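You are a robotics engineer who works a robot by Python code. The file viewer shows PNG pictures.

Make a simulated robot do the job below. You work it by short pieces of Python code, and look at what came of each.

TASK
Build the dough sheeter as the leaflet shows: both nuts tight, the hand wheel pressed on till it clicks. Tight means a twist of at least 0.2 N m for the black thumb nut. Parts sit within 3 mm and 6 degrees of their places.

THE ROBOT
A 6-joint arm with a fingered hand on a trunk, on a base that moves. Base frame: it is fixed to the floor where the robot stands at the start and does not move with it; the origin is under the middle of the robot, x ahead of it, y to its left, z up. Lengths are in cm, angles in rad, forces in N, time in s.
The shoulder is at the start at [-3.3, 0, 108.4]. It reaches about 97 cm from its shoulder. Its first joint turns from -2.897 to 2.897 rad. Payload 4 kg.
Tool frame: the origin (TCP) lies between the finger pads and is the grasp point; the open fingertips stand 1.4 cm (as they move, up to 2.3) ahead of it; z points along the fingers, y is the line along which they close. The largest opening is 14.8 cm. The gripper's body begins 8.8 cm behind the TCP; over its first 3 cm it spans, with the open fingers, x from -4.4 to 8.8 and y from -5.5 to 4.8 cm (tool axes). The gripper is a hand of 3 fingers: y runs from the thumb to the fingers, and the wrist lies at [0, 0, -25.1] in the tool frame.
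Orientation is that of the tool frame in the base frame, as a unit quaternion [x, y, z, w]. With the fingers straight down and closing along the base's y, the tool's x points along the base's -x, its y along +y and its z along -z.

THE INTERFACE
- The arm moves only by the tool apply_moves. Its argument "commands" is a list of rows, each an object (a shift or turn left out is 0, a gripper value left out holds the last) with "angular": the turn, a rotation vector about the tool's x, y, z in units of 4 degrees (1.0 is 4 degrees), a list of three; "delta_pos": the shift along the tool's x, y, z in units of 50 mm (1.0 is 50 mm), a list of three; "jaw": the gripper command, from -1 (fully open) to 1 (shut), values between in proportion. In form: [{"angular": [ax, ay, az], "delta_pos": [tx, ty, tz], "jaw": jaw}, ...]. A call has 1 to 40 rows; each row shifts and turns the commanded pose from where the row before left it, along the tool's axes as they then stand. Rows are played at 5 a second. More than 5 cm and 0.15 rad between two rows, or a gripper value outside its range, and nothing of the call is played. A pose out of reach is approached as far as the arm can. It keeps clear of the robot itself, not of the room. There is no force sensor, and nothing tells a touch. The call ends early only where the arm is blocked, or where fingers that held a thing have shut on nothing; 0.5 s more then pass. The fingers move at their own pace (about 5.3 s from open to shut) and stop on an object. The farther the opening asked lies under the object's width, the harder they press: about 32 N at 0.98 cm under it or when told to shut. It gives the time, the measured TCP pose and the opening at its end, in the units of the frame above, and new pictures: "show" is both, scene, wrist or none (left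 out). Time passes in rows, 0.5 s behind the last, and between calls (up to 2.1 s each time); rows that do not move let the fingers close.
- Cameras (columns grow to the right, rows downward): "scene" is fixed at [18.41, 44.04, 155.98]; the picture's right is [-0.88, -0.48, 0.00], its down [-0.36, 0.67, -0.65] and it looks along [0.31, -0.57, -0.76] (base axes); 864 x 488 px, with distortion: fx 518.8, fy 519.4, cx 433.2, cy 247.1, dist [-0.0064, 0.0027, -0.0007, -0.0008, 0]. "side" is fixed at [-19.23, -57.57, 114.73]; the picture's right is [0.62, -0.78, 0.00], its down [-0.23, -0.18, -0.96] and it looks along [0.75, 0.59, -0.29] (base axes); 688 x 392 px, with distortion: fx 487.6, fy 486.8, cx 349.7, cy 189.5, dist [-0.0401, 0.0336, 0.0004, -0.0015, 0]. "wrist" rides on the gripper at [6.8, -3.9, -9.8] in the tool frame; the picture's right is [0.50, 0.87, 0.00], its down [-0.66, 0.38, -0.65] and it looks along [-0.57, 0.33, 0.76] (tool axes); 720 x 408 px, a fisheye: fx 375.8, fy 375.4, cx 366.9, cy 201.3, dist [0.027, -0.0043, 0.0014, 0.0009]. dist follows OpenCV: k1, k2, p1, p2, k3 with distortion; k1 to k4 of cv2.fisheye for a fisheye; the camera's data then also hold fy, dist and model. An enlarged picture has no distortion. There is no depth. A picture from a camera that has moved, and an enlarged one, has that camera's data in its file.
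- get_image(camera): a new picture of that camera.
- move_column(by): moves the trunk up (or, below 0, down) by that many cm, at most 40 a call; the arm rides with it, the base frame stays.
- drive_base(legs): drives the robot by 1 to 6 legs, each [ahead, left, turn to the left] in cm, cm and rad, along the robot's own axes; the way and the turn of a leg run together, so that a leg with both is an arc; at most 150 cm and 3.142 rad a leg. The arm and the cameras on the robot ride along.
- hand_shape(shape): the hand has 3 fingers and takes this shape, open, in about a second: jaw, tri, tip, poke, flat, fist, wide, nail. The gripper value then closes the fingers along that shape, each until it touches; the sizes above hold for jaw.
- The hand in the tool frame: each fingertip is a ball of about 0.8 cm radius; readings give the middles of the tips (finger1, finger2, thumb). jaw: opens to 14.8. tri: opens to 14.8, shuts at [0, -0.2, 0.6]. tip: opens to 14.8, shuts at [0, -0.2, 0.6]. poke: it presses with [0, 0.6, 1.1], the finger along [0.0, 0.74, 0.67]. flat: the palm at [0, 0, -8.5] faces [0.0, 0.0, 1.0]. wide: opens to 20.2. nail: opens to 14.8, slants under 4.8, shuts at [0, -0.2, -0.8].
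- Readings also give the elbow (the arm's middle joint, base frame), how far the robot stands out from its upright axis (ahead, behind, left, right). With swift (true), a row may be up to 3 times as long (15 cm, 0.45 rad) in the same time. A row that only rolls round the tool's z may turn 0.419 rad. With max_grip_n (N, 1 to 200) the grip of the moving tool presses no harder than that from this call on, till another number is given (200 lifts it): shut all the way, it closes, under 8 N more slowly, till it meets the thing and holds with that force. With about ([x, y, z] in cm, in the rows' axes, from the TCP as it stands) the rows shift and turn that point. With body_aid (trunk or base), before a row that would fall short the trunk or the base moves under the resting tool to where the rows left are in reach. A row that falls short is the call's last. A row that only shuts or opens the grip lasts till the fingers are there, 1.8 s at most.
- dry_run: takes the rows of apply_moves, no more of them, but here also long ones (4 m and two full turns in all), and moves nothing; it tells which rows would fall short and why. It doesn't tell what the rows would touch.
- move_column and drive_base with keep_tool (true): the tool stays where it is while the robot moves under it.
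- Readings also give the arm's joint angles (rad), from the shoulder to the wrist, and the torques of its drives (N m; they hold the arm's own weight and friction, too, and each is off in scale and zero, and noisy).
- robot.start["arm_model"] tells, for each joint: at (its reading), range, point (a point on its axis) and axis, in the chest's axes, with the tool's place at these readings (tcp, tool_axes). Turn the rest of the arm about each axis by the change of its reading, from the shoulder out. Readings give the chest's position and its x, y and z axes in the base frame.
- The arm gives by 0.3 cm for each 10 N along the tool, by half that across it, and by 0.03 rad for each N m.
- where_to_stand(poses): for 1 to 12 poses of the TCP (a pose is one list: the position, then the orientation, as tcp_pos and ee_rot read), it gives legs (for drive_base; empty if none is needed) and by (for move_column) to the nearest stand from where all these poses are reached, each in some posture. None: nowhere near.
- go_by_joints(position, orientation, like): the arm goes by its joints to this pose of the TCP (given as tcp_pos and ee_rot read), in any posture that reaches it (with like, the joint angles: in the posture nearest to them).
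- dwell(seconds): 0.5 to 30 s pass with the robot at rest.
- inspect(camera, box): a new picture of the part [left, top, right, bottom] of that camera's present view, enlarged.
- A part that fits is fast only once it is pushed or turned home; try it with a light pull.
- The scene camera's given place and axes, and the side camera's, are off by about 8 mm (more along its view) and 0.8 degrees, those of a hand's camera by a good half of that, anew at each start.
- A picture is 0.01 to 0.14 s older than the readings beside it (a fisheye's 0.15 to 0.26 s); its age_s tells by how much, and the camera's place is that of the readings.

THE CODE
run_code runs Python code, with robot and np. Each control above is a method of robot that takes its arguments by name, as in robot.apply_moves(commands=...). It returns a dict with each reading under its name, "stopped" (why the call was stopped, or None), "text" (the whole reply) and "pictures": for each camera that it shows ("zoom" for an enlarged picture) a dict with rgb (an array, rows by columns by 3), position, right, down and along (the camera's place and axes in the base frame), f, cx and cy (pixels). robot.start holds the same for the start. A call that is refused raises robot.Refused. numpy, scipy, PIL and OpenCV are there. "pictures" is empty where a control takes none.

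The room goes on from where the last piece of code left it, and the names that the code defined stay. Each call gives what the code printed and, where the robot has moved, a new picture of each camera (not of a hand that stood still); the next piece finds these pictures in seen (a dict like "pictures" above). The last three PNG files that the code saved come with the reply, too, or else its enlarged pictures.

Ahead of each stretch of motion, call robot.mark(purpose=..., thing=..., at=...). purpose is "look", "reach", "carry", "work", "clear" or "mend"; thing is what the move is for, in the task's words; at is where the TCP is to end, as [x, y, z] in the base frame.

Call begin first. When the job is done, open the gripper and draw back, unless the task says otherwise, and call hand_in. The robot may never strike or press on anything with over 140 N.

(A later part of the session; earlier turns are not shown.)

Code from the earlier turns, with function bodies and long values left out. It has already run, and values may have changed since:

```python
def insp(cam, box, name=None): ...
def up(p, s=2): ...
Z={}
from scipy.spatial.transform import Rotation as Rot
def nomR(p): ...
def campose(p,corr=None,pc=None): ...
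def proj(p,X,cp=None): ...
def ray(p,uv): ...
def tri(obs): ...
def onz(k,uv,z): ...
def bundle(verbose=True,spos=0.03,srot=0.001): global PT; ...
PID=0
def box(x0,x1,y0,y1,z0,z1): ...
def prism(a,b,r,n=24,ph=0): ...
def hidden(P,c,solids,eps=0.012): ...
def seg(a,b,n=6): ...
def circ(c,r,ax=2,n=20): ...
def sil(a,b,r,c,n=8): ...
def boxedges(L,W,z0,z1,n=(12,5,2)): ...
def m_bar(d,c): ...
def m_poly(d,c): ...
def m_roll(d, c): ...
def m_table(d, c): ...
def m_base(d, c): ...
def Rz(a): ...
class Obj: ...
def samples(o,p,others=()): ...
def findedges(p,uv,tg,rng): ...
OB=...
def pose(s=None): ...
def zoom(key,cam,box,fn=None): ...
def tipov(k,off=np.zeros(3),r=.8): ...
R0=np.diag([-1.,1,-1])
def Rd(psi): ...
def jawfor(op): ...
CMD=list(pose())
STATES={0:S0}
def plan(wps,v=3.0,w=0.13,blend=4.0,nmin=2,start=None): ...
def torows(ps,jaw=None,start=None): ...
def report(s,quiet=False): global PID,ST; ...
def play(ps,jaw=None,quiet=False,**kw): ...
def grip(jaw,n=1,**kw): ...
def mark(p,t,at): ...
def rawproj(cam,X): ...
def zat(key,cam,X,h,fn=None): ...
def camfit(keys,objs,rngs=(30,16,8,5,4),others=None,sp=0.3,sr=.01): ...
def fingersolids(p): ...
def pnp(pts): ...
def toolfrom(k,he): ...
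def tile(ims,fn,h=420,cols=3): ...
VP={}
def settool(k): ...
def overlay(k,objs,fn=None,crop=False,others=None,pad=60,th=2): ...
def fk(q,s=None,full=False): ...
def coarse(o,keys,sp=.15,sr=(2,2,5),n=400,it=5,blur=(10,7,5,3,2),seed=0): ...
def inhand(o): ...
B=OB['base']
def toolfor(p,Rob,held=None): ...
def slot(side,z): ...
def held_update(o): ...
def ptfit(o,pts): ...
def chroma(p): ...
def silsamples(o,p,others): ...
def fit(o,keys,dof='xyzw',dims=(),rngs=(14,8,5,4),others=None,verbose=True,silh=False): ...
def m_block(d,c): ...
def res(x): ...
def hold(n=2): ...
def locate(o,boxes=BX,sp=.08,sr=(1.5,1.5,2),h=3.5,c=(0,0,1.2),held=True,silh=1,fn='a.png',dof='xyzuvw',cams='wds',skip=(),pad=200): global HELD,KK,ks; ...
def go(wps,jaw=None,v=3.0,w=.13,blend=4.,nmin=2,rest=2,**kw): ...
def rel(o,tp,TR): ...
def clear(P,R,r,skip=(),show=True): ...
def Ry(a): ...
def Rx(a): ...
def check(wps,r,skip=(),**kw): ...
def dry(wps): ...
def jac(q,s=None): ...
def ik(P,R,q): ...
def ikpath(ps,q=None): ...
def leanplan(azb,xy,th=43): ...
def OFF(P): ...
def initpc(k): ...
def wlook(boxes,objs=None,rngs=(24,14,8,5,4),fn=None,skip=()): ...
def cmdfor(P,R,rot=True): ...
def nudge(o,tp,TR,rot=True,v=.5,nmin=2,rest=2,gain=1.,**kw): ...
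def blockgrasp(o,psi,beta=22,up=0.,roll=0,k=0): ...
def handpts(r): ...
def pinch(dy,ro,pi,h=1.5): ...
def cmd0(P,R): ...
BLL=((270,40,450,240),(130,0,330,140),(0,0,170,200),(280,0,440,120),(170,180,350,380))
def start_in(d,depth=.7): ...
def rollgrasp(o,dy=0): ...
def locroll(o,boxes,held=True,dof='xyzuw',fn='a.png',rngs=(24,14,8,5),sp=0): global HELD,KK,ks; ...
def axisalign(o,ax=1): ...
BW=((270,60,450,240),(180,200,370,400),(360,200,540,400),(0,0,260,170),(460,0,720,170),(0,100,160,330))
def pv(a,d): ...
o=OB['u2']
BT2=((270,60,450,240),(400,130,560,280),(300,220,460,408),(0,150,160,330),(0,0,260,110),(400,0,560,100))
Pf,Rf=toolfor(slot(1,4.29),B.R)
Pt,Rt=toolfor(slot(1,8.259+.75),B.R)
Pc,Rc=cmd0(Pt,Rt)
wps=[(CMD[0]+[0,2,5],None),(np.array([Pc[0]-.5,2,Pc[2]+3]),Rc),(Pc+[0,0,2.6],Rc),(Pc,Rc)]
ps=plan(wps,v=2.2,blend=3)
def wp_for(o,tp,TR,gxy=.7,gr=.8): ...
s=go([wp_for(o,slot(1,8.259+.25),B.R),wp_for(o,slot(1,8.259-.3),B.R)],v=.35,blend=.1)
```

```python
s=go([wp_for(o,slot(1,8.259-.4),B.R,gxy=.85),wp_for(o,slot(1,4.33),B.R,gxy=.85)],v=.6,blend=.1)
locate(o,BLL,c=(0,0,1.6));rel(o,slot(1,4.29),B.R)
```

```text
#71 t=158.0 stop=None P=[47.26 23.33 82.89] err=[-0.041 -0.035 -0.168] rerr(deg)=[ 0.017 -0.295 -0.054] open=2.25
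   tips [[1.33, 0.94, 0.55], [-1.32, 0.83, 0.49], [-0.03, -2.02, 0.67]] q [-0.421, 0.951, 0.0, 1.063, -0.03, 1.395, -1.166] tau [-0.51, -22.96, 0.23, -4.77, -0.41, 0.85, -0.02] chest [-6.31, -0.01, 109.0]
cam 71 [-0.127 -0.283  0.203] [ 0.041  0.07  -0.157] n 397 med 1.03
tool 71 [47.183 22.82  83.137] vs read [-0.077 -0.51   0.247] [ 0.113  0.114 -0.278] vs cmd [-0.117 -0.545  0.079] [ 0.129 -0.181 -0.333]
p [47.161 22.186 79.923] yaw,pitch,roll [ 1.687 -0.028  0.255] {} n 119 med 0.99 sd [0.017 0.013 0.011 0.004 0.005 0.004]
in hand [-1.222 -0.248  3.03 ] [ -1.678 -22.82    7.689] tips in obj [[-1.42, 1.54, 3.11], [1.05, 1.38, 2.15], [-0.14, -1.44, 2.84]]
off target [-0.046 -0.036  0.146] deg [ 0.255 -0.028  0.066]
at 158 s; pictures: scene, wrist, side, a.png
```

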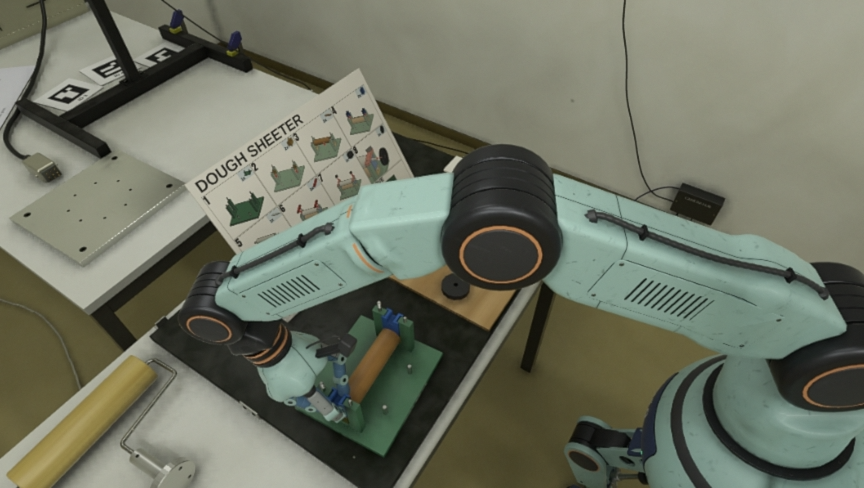

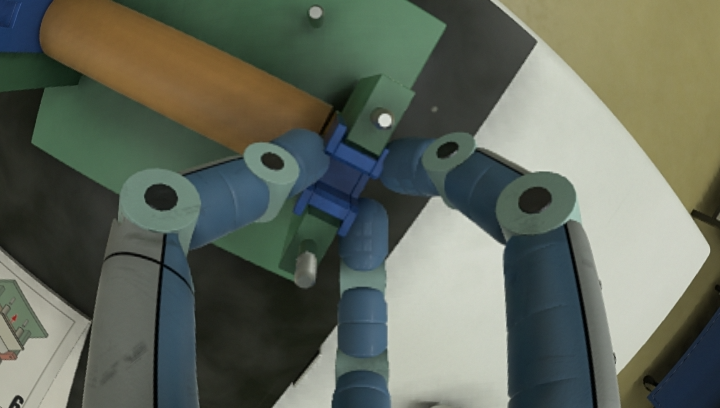

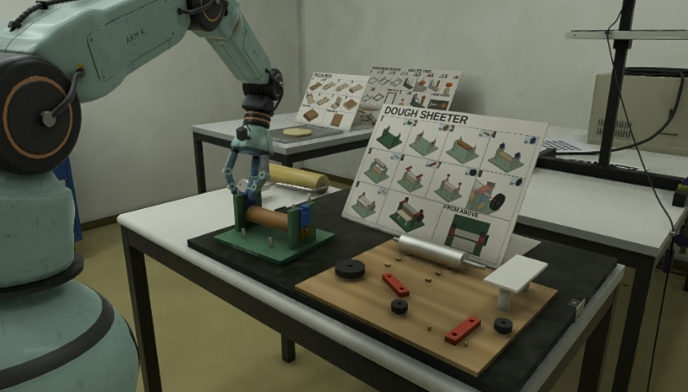

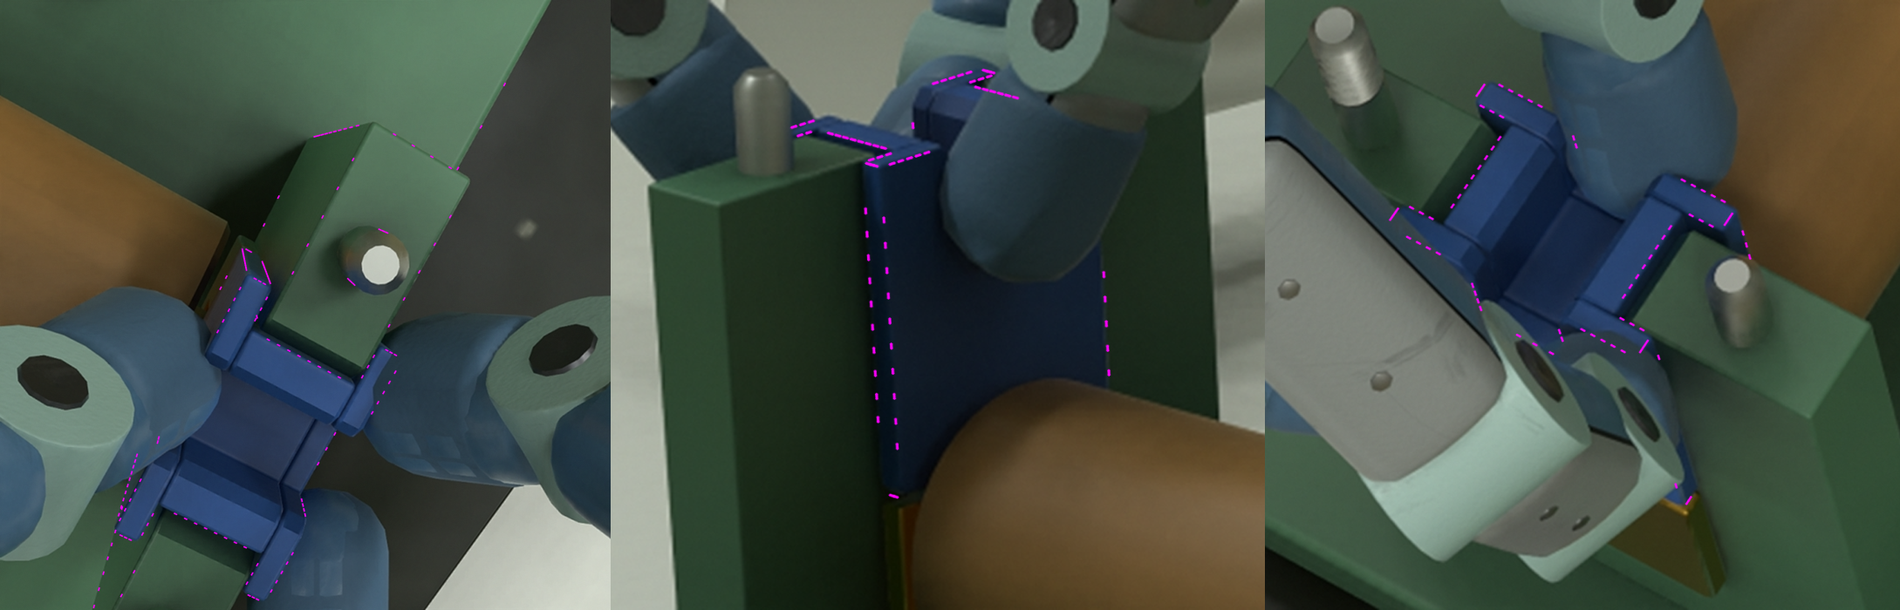

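```python
zoom('S0','scene',[0,0,864,488]);zoom('D0','side',[0,0,688,392])
up(Z['S0']).save('a.png');up(Z['D0']).save('b.png')
st=OB['steel'];zat('c1','side',st.p,10);up(Z['c1']).save('c.png')
```

```text
at 158 s; pictures: a.png, b.png, c.png
```

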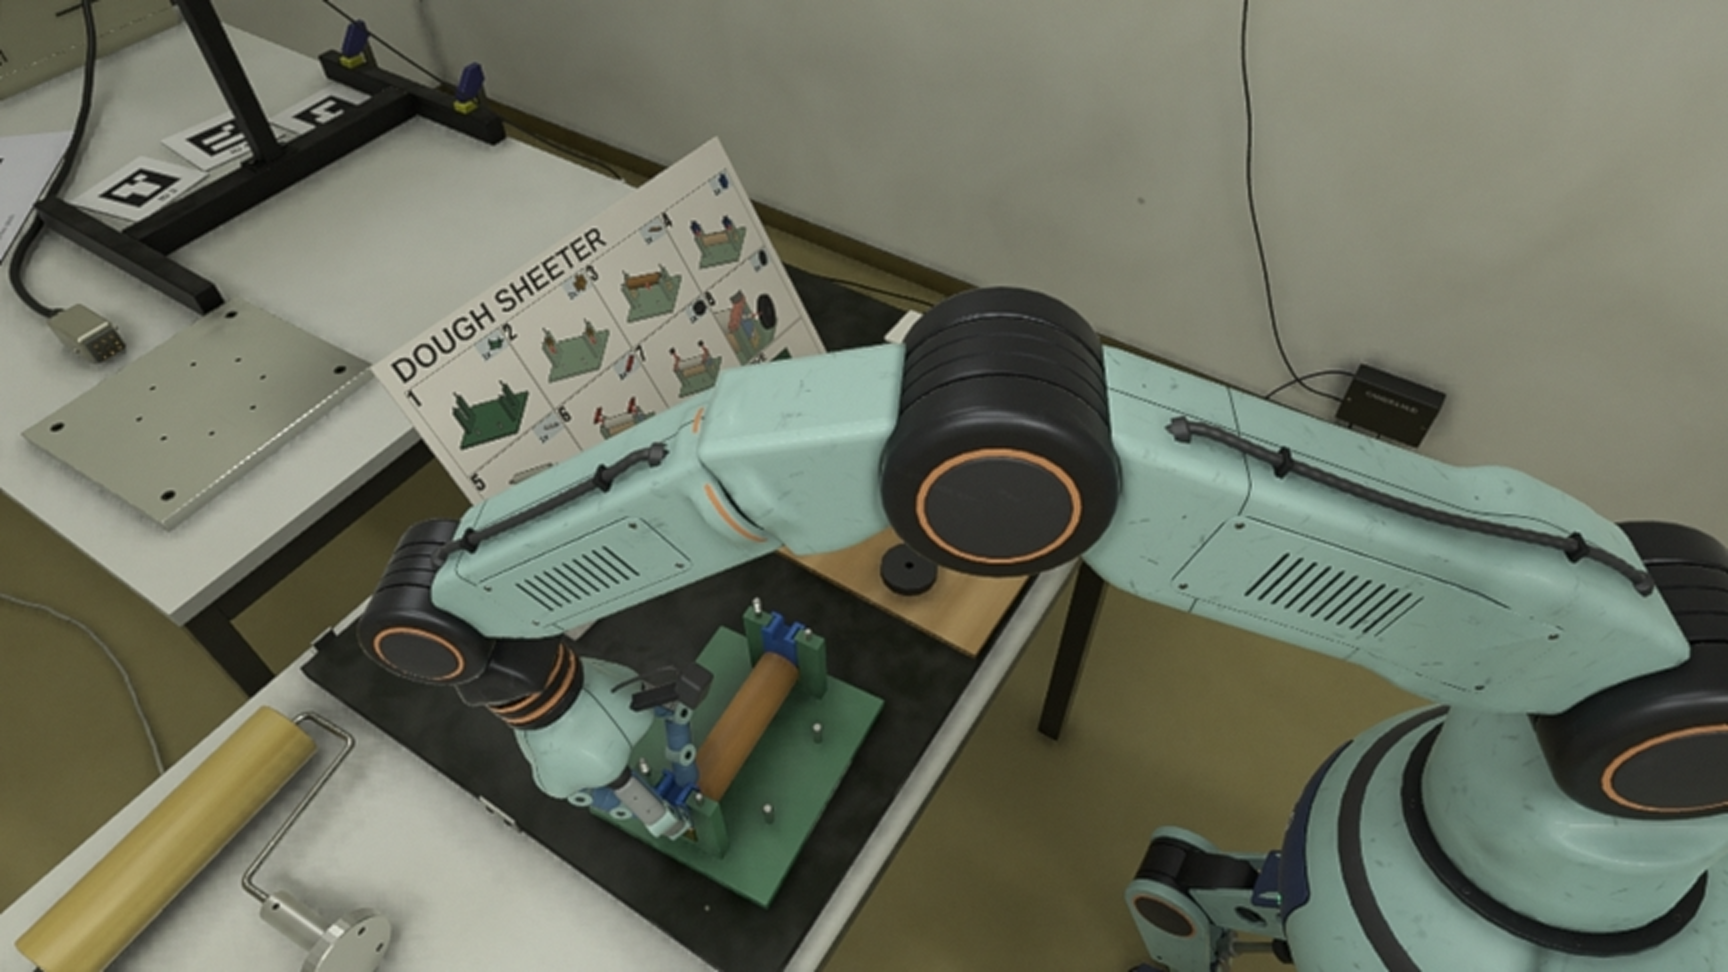

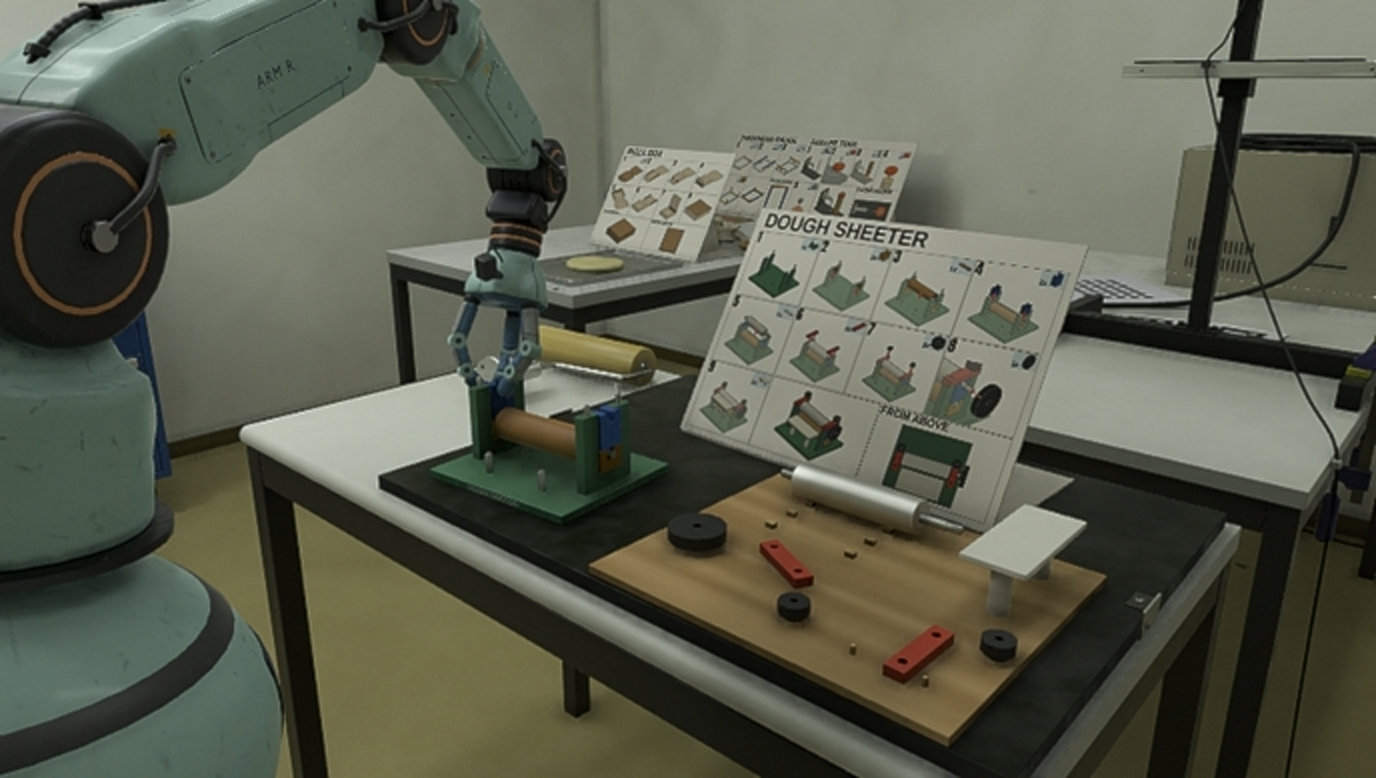

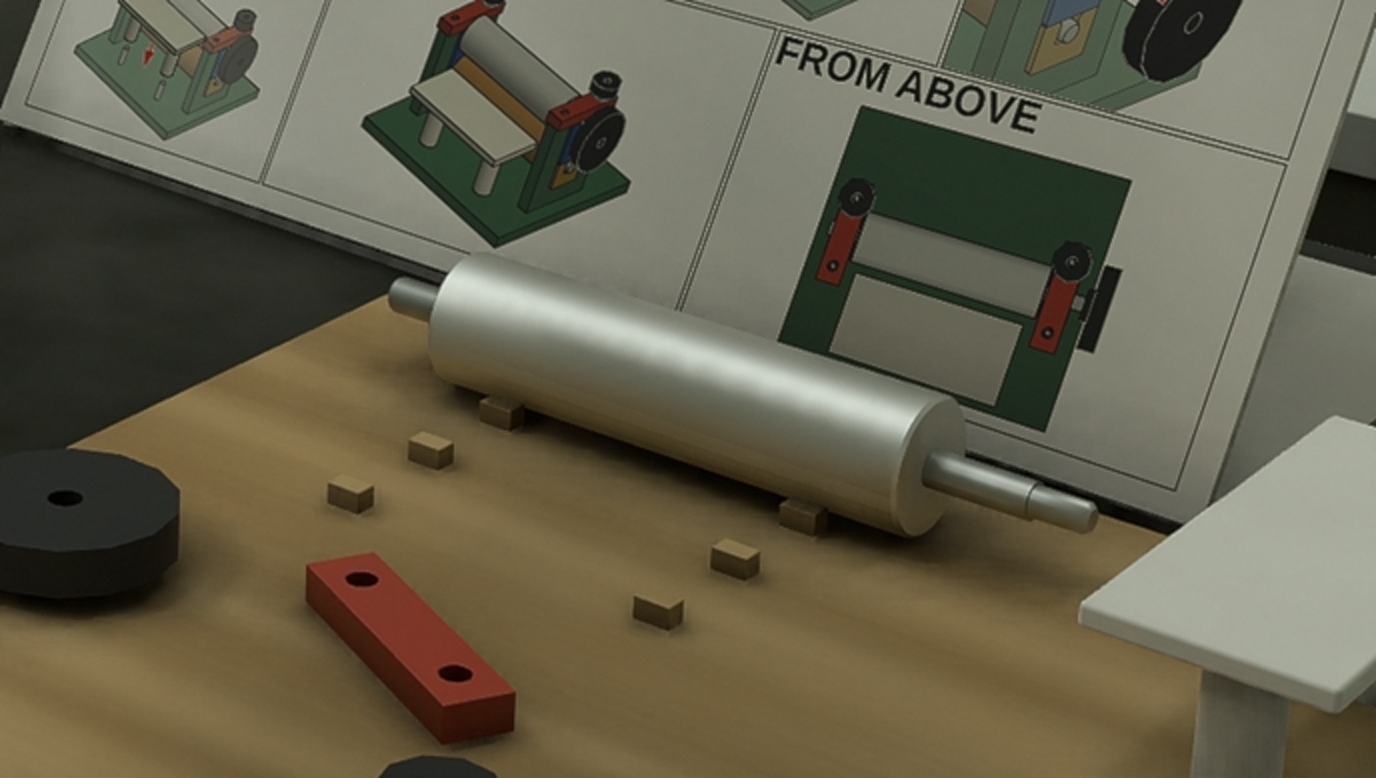

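```python
TL=tri({'S0':(372,370),'D0':(764,208)});TRr=tri({'S0':(718,137),'D0':(1087,245)});BLc=onz('D0',(681,430),74.6);BRc=onz('c1',(1200,533),74.6)
print(TL,TRr,BLc,BRc,tri({'S0':(577,642),'D0':(681,430)}))
Lp=np.array([TL[0],TRr[0],tri({'S0':(577,642),'D0':(681,430)})[0]]);Ln=np.cross(Lp[1]-Lp[0],Lp[2]-Lp[0]);Ln/=np.linalg.norm(Ln);Ln*=-np.sign(Ln[0]);print(Ln)
def leafclear(P,R,r):
    h=handpts(r);return round(float((((P+h[:,:3]@R.T)-Lp[0])@Ln-h[:,3]).min()),2)
Pg,Rg=rollgrasp(st,dy=-.05);print(Pg,leafclear(Pg,Rg,4.2),clear(Pg,Rg,4.2),clear(Pg,Rg,4.0))
print([ (k,STATES[k]['fingertips'],STATES[k]['joint torques'][1]) for k in range(42,48)])
```

```text
(array([ 82.086,  10.429, 100.589]), np.float64(0.09624105586276108)) (array([ 77.53 , -30.895, 100.749]), np.float64(0.010247291431973731)) [67.169 11.868 74.6  ] [ 63.231 -29.362  74.6  ] (array([67.304, 12.024, 74.495]), np.float64(0.045705939222718116))
[-0.863  0.097  0.495]
[ 59.19  -17.746  76.922] 2.22 {'steel': 0.39, 'zmin': 75.49} {'steel': 0.29, 'zmin': 75.49}
[(42, [[2.35, 1.41, 0.65], [-2.5, 1.45, 0.66], [0.01, -3.0, 0.54]], -23.92), (43, [[3.55, 2.05, 0.61], [-3.57, 2.08, 0.61], [0.03, -4.2, 0.56]], -22.67), (44, [[3.55, 2.05, 0.61], [-3.57, 2.08, 0.61], [0.03, -4.2, 0.56]], -22.91), (45, [[1.79, 1.28, 0.41], [-1.43, 1.3, 0.41], [-0.01, -3.32, 0.63]], -23.63), (46, [[1.79, 1.28, 0.41], [-1.43, 1.3, 0.41], [-0.01, -3.32, 0.63]], -23.71), (47, [[1.79, 1.28, 0.41], [-1.43, 1.3, 0.41], [-0.01, -3.32, 0.63]], -21.44)]
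at 158 s; pictures: none, as the robot has not moved
```

```python
o.p=slot(1,4.3)+[0,-.03,0];o.R=B.R.copy()
o=OB['steel']
Rg=Rd(o.eul()[0]-90);Pg=o.w([.95,-.05,0]);Pc,Rc=cmd0(Pg,Rg)
P0=CMD[0]+[0,0,-.14]
s=play([(CMD[0]+[0,0,-.08],CMD[1]),(P0,CMD[1])])
wps=[(P0+[0,0,6.5],None),(P0+[2,-12,7.5],Rz(-30)@Ry(10)@R0),(Pc+[-.5,0,7],Rc),(Pc+[0,0,.5],Rc)]
check(wps[:2],2.75,blend=3);check(wps,4.2,skip=['u2','base','wood'],blend=3)
ps=plan(wps,v=2.8,blend=3);print(len(ps),min(leafclear(p,R,4.2) for p,R in ps));ikpath(ps)
mark('clear','second blue block',wps[0][0])
s=play(hold(1),jaw=jawfor(3.9))
mark('reach','steel roller',Pc)
s=play(ps+[ps[-1]]*2,jaw=lambda i,n: jawfor(3.9) if i<4 else jawfor(6.8))
BS=((270,60,450,240),(180,200,370,400),(360,200,540,400),(0,0,260,170),(460,0,720,170),(0,100,200,330))
ks=wlook(BS,fn='b.png');inhand(o);print(VP[PID][0]-Pg)
for n,sd in(('u1',-1),('u2',1)):
    q=OB[n];zat('dg','side',q.w([0,0,2]),3.5);zat('sg','scene',q.w([0,0,2]),3.5);fit(q,['dg','sg'],'xyzu',rngs=(10,6,5),silh=1);rel(q,slot(sd,4.29),B.R)
    globals()['im'+n]=[overlay(k,[q]) for k in('dg','sg')]
tile(imu1+imu2,'a.png',520,2)
```

```text
#72 t=158.6 stop=None P=[47.4  23.25 82.85] err=[ 0.099 -0.115 -0.068] rerr(deg)=[-0.095 -0.298 -0.032] open=2.33
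   tips [[1.34, 0.88, 0.42], [-1.29, 1.04, 0.42], [-0.03, -2.02, 0.67]] q [-0.419, 0.955, 0.0, 1.058, -0.031, 1.395, -1.168] tau [-0.57, -22.74, -0.17, -6.06, -0.39, 0.5, -0.01] chest [-6.33, -0.01, 108.99]
clearance {'y2': 1.23, 'u2': 0.17, 'wood': 1.35, 'base': 0.44, 'zmin': 80.75}
clearance {'zmin': 75.98, 'steel': 0.53}
23 2.09
end q [ 0.27  0.99  0.    1.08  0.05  0.91 -0.24] limit margin 0.54 min|q6| 0.91 max step 0.10 err 0.01
#73 t=159.6 stop=None P=[47.37 23.28 82.56] err=[ 0.069 -0.085 -0.358] rerr(deg)=[-0.095 -0.298 -0.032] open=3.95
   tips [[2.31, 1.38, 0.45], [-2.39, 1.42, 0.58], [0.07, -2.75, 0.62]] q [-0.419, 0.956, 0.0, 1.059, -0.031, 1.395, -1.168] tau [-2.07, -24.22, 0.19, -6.27, 0.09, 0.44, 0.02] chest [-6.32, -0.03, 108.99]
#74 t=164.7 stop=None P=[ 59.5  -17.64  77.38] err=[-0.083 -0.039  0.038] rerr(deg)=[-0.199 -0.152  0.184] open=6.65
   tips [[3.72, 2.08, 0.61], [-3.64, 2.14, 0.66], [-0.03, -4.17, 0.65]] q [0.272, 0.981, 0.0, 1.096, 0.051, 0.906, -0.241] tau [0.41, -24.75, -0.04, -6.03, 0.03, -0.08, -0.03] chest [-6.32, -0.03, 108.99]
cam 74 [-0.011 -0.257  0.315] [ 0.1    0.141 -0.047] n 423 med 0.53
tool 74 [ 59.241 -17.982  77.567] vs read [-0.259 -0.342  0.187] [ 0.127 -0.073 -0.151] vs cmd [-0.342 -0.382  0.225] [-0.072 -0.225  0.032]
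in hand [ 0.288 -0.867  0.64 ] [89.798  0.238  0.188] tips in obj [[2.94, 3.44, 0.03], [3.02, -3.92, 0.01], [-3.3, -0.33, -0.02]]
[-0.099 -0.227  0.645]
p [47.689  6.277 79.812] yaw,pitch,roll [ 1.621  0.006 -0.216] {} n 96 med 0.58 sd [0.006 0.017 0.007 0.006]
off target [ 0.031 -0.049  0.035] deg [-0.216  0.006 -0.   ]
p [47.146 22.166 79.805] yaw,pitch,roll [ 1.621  0.007 -0.242] {} n 100 med 0.98 sd [0.009 0.01  0.01  0.003]
off target [-0.062 -0.055  0.029] deg [-0.242  0.007  0.   ]
at 165 s; pictures: scene, wrist, side, b.png, a.png
```

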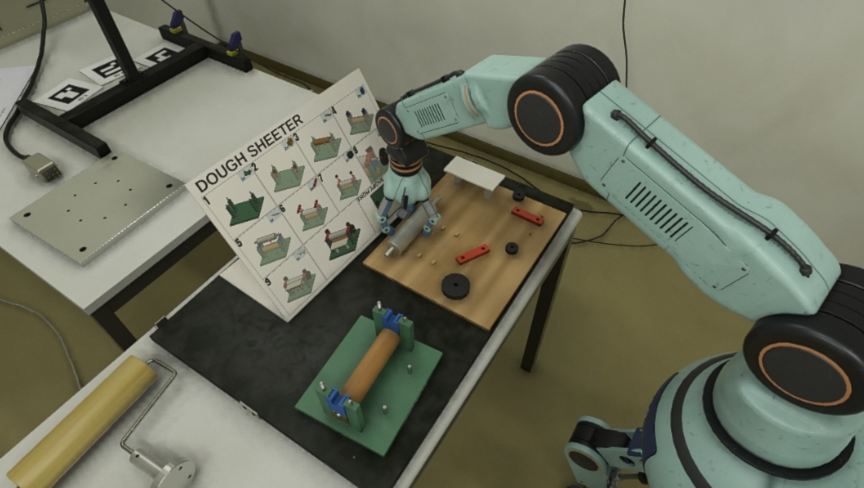

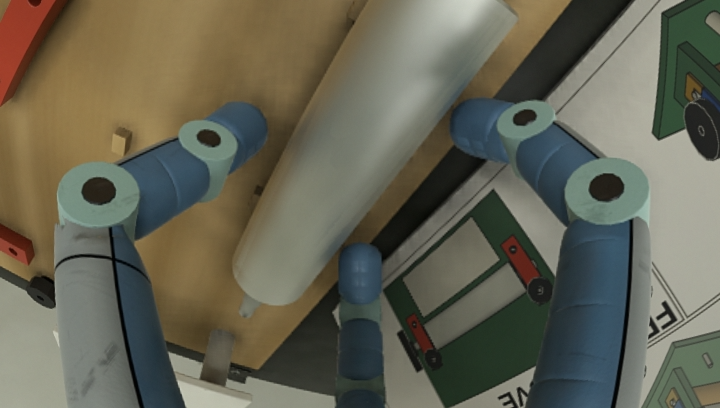

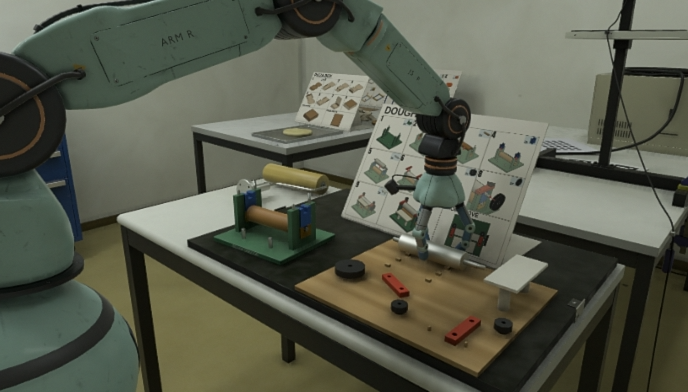

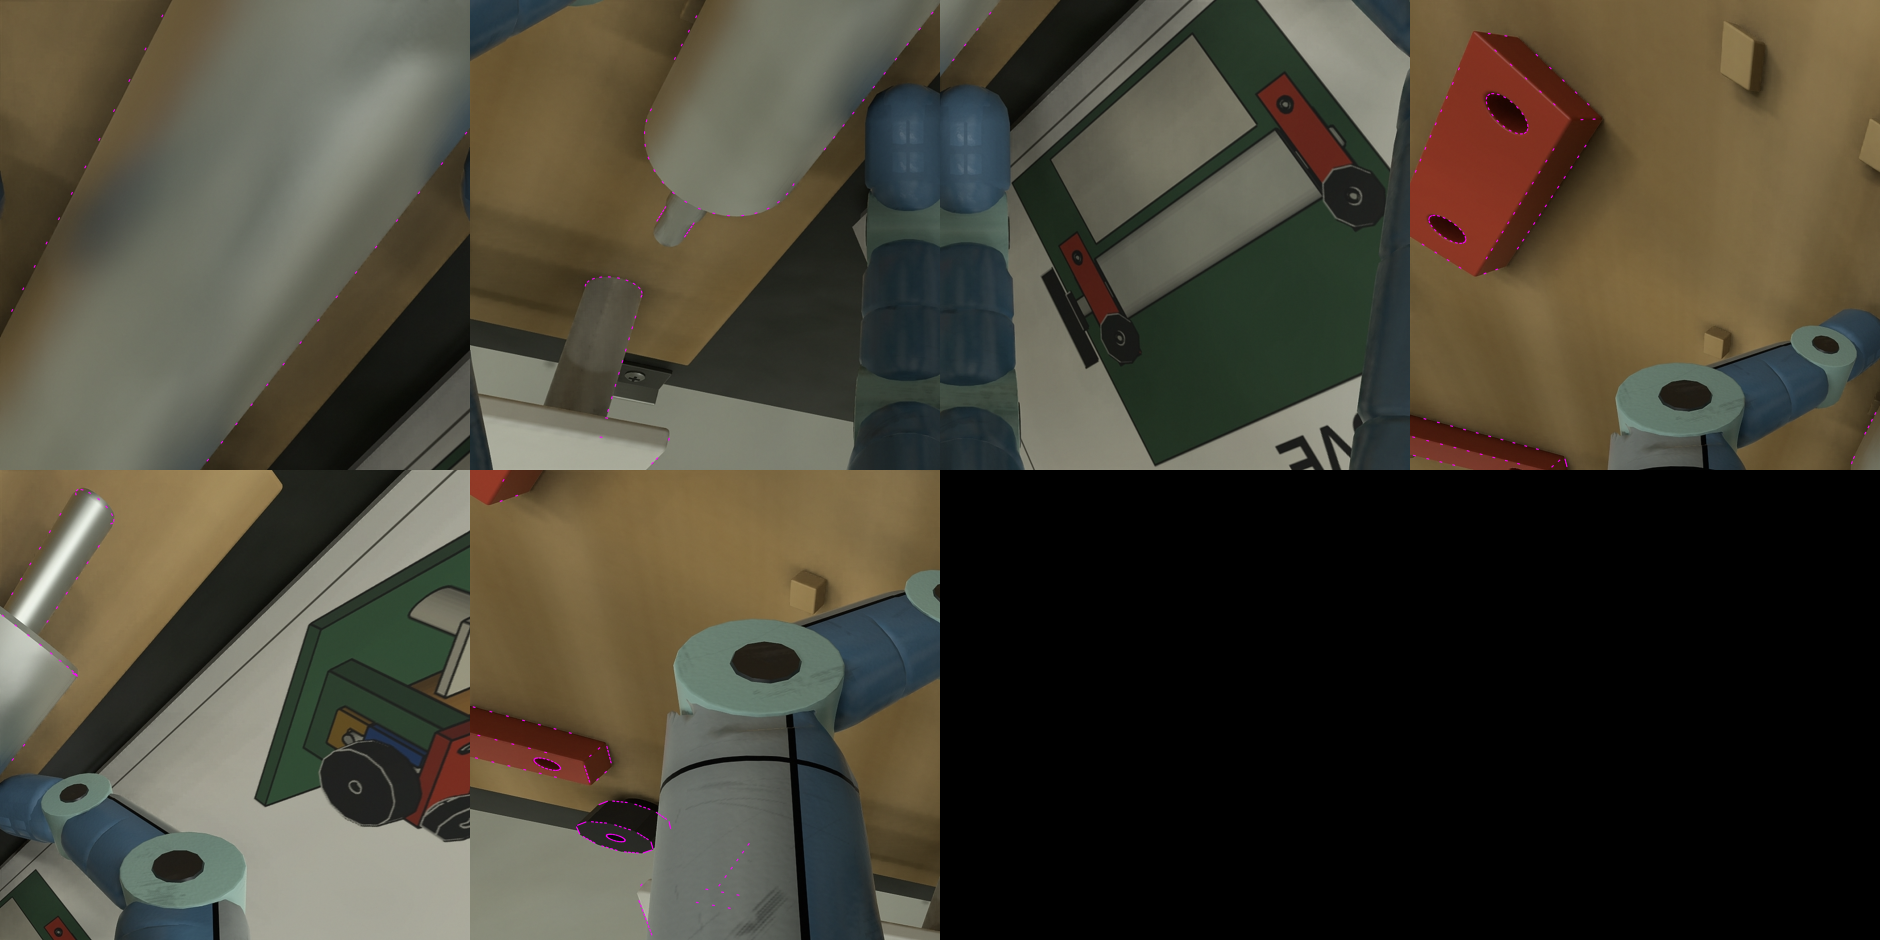

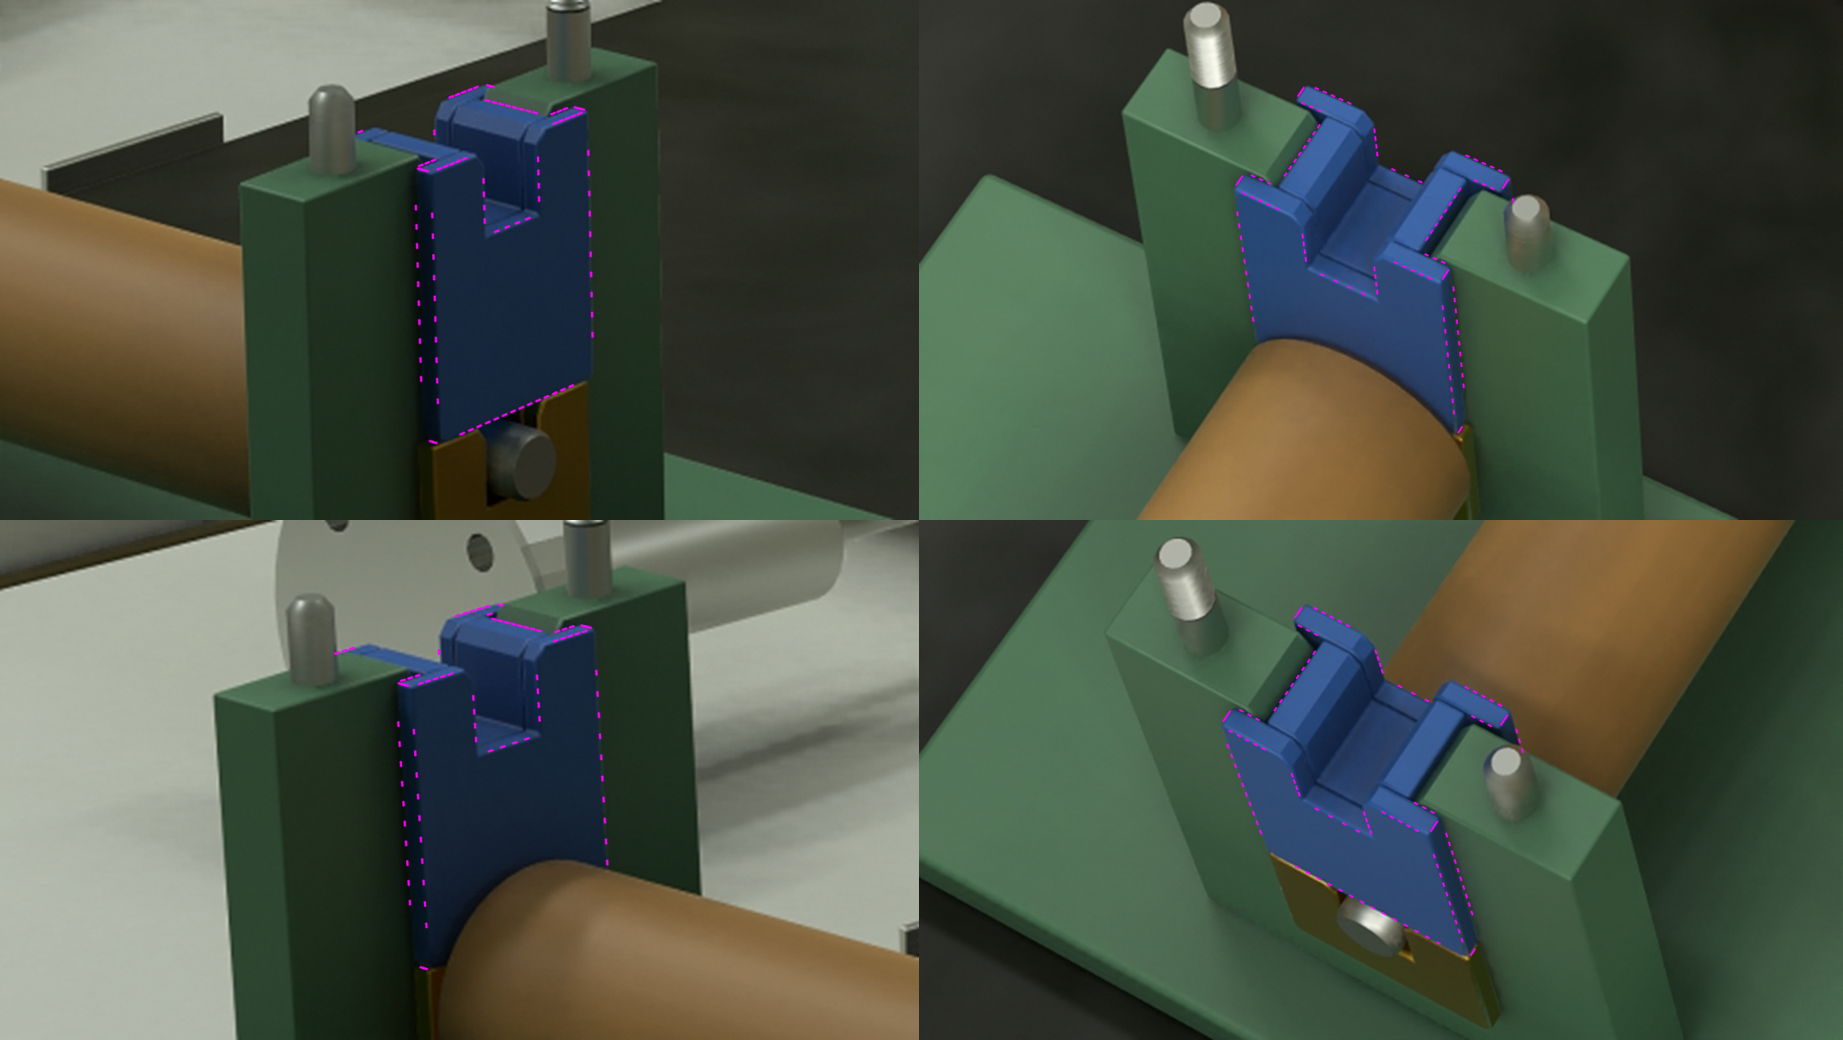

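```python
P=CMD[0]+o.R@[.08,.15,-.7]
ps=plan([(P,None)],v=.6);print(len(ps))
s=play(ps+[ps[-1]]*5,jaw=lambda i,n: jawfor(6.8) if i<1 else 1,max_grip_n=14)
mark('carry','steel roller',B.w([1,0,7.3]))
s=go([(P+[0,0,1.0],None)],v=.7,rest=2)
o.p=o.p+[0,0,.9]
locroll(o,BS,held=False,sp=.2)
```

```text
3
#75 t=166.8 stop=None P=[ 59.96 -17.52  76.57] err=[ 0.288 -0.064 -0.072] rerr(deg)=[-0.199 -0.152  0.184] open=3.63
   tips [[1.56, 1.11, 0.65], [-1.51, 1.16, 0.65], [-0.03, -3.69, 0.62]] q [0.267, 1.002, 0.0, 1.072, 0.049, 0.908, -0.236] tau [0.85, -23.68, -0.22, -5.53, -0.03, 0.75, -0.01] chest [-6.29, -0.03, 109.0]
#76 t=168.3 stop=None P=[ 59.75 -17.6   77.41] err=[ 0.078 -0.144 -0.232] rerr(deg)=[-0.199 -0.152  0.184] open=3.16
   tips [[0.63, 0.56, 0.54], [-0.46, 0.61, 0.49], [0.08, -3.99, 0.56]] q [0.271, 0.986, 0.0, 1.08, 0.051, 0.913, -0.239] tau [0.62, -27.23, 0.13, -7.88, 0.02, 0.04, 0.03] chest [-6.28, -0.04, 109.0]
cam 76 [-0.18  -0.29   0.161] [ 0.004  0.012 -0.003] n 302 med 0.52
tool 76 [ 59.542 -17.935  77.584] vs read [-0.208 -0.335  0.174] [ 0.059 -0.281 -0.114] vs cmd [-0.131 -0.479 -0.058] [-0.141 -0.432  0.069]
p [ 57.92  -17.685  77.791] yaw,pitch,roll [-1.917 -0.112 -2.265] {} n 257 med 0.62 sd [0.006 0.006 0.006 0.001 0.001]
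in hand [ 0.151 -1.632 -0.221] [91.523  0.33  -2.009] tips in obj [[2.21, 0.45, -0.73], [2.23, -0.65, -0.72], [-2.35, 0.02, -0.79]]
at 168 s; pictures: scene, wrist, side, a.png
```

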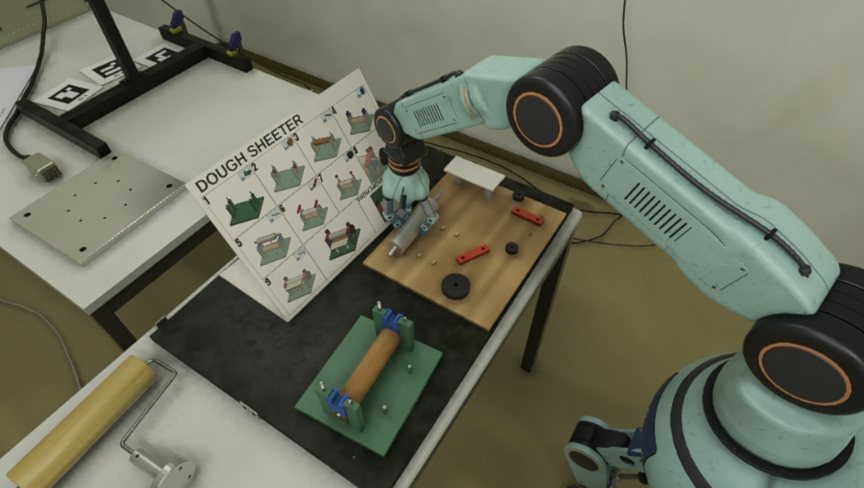

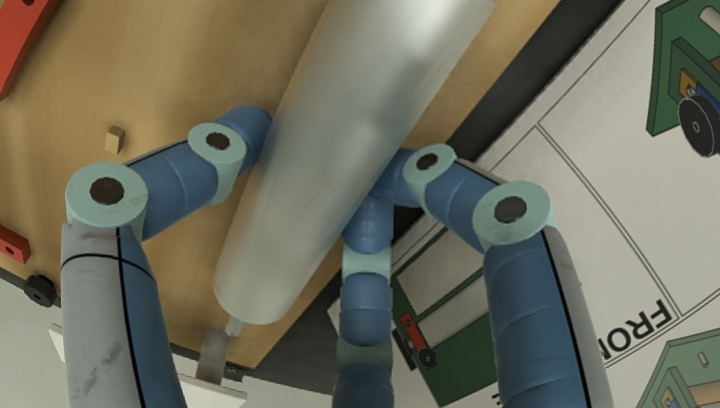

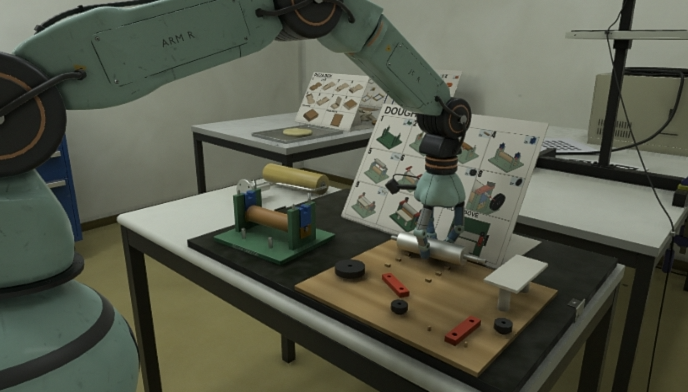

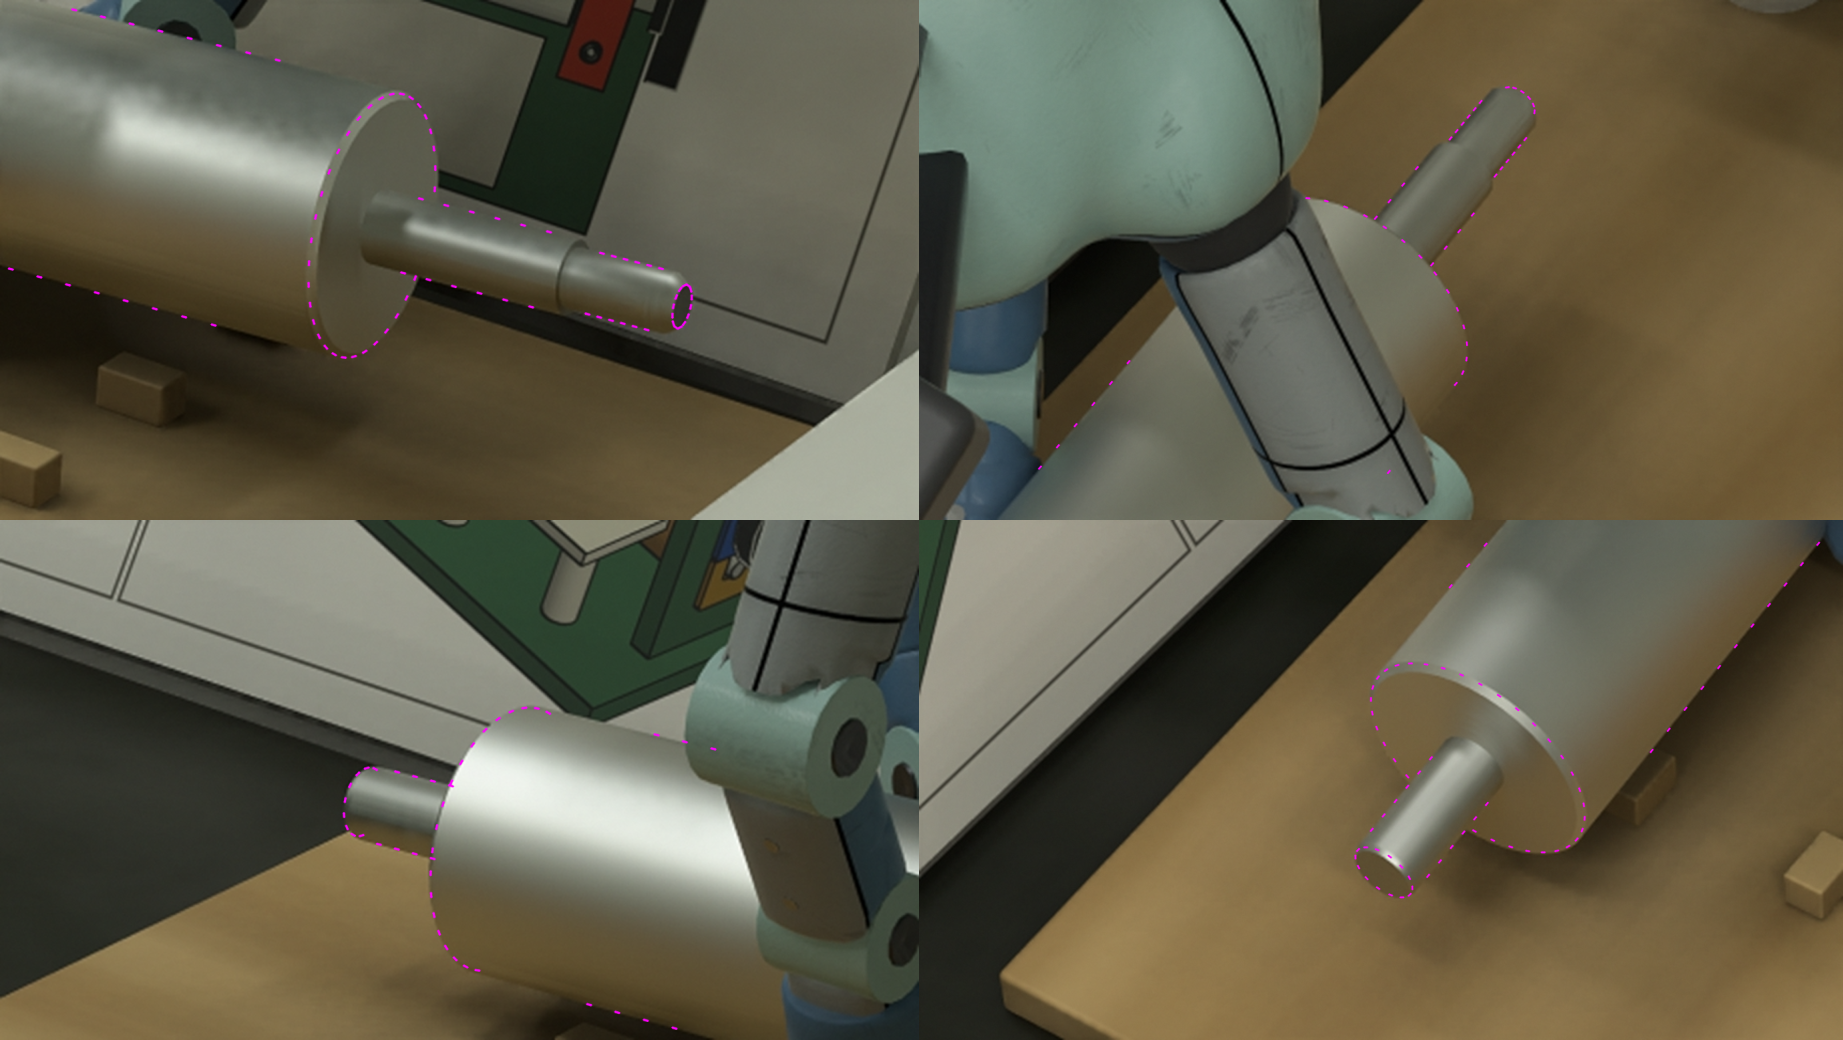

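```python
TR=axisalign(o)
Pt,Rt=toolfor(B.w([0,-.05,10.7]),TR);Pc,Rc=cmd0(Pt,Rt)
wps=[(CMD[0]+[-2,.5,6.5],None),(np.array([Pc[0]+1.5,-6,Pc[2]+3.4]),Rc),(Pc+[0,0,3.2],Rc),(Pc,Rc)]
ps=plan(wps,v=1.8,blend=3);print(len(ps));ikpath(ps)
s=play(ps+[ps[-1]]*2)
locroll(o,BW,sp=.2);rel(o,B.w([0,0,7.45]),axisalign(o))
```

```text
27
end q [-0.26  0.58  0.    1.66 -0.02  0.73  0.26] limit margin 0.88 min|q6| 0.73 max step 0.06 err 0.01
#77 t=174.2 stop=None P=[49.39 14.33 85.85] err=[ 0.147 -0.114 -0.039] rerr(deg)=[-0.187  0.071 -0.101] open=3.23
   tips [[0.71, 0.41, 0.48], [-0.59, 0.48, 0.6], [0.04, -4.0, 0.6]] q [-0.257, 0.578, 0.0, 1.655, -0.021, 0.74, 0.265] tau [-1.17, -22.5, 0.38, -6.46, 0.15, -0.01, -0.07] chest [-6.29, -0.03, 109.0]
cam 77 [ 0.08  -0.358 -0.014] [ 0.01   0.085 -0.059] n 452 med 0.47
tool 77 [49.257 13.81  85.956] vs read [-0.133 -0.52   0.106] [ 0.047 -0.038 -0.112] vs cmd [ 0.014 -0.635  0.067] [-0.14   0.034 -0.213]
p [47.446 13.937 86.179] yaw,pitch,roll [ 1.522 -0.024  0.43 ] {} n 255 med 0.52 sd [0.005 0.006 0.006 0.001 0.001]
in hand [ 0.135 -1.809 -0.228] [91.467  0.305 -1.31 ] tips in obj [[2.24, 0.53, -0.68], [2.27, -0.76, -0.83], [-2.19, -0.02, -0.84]]
off target [ 0.005 -0.338  3.243] deg [ 0.43  -0.    -0.099]
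at 174 s; pictures: scene, wrist, side, a.png
```

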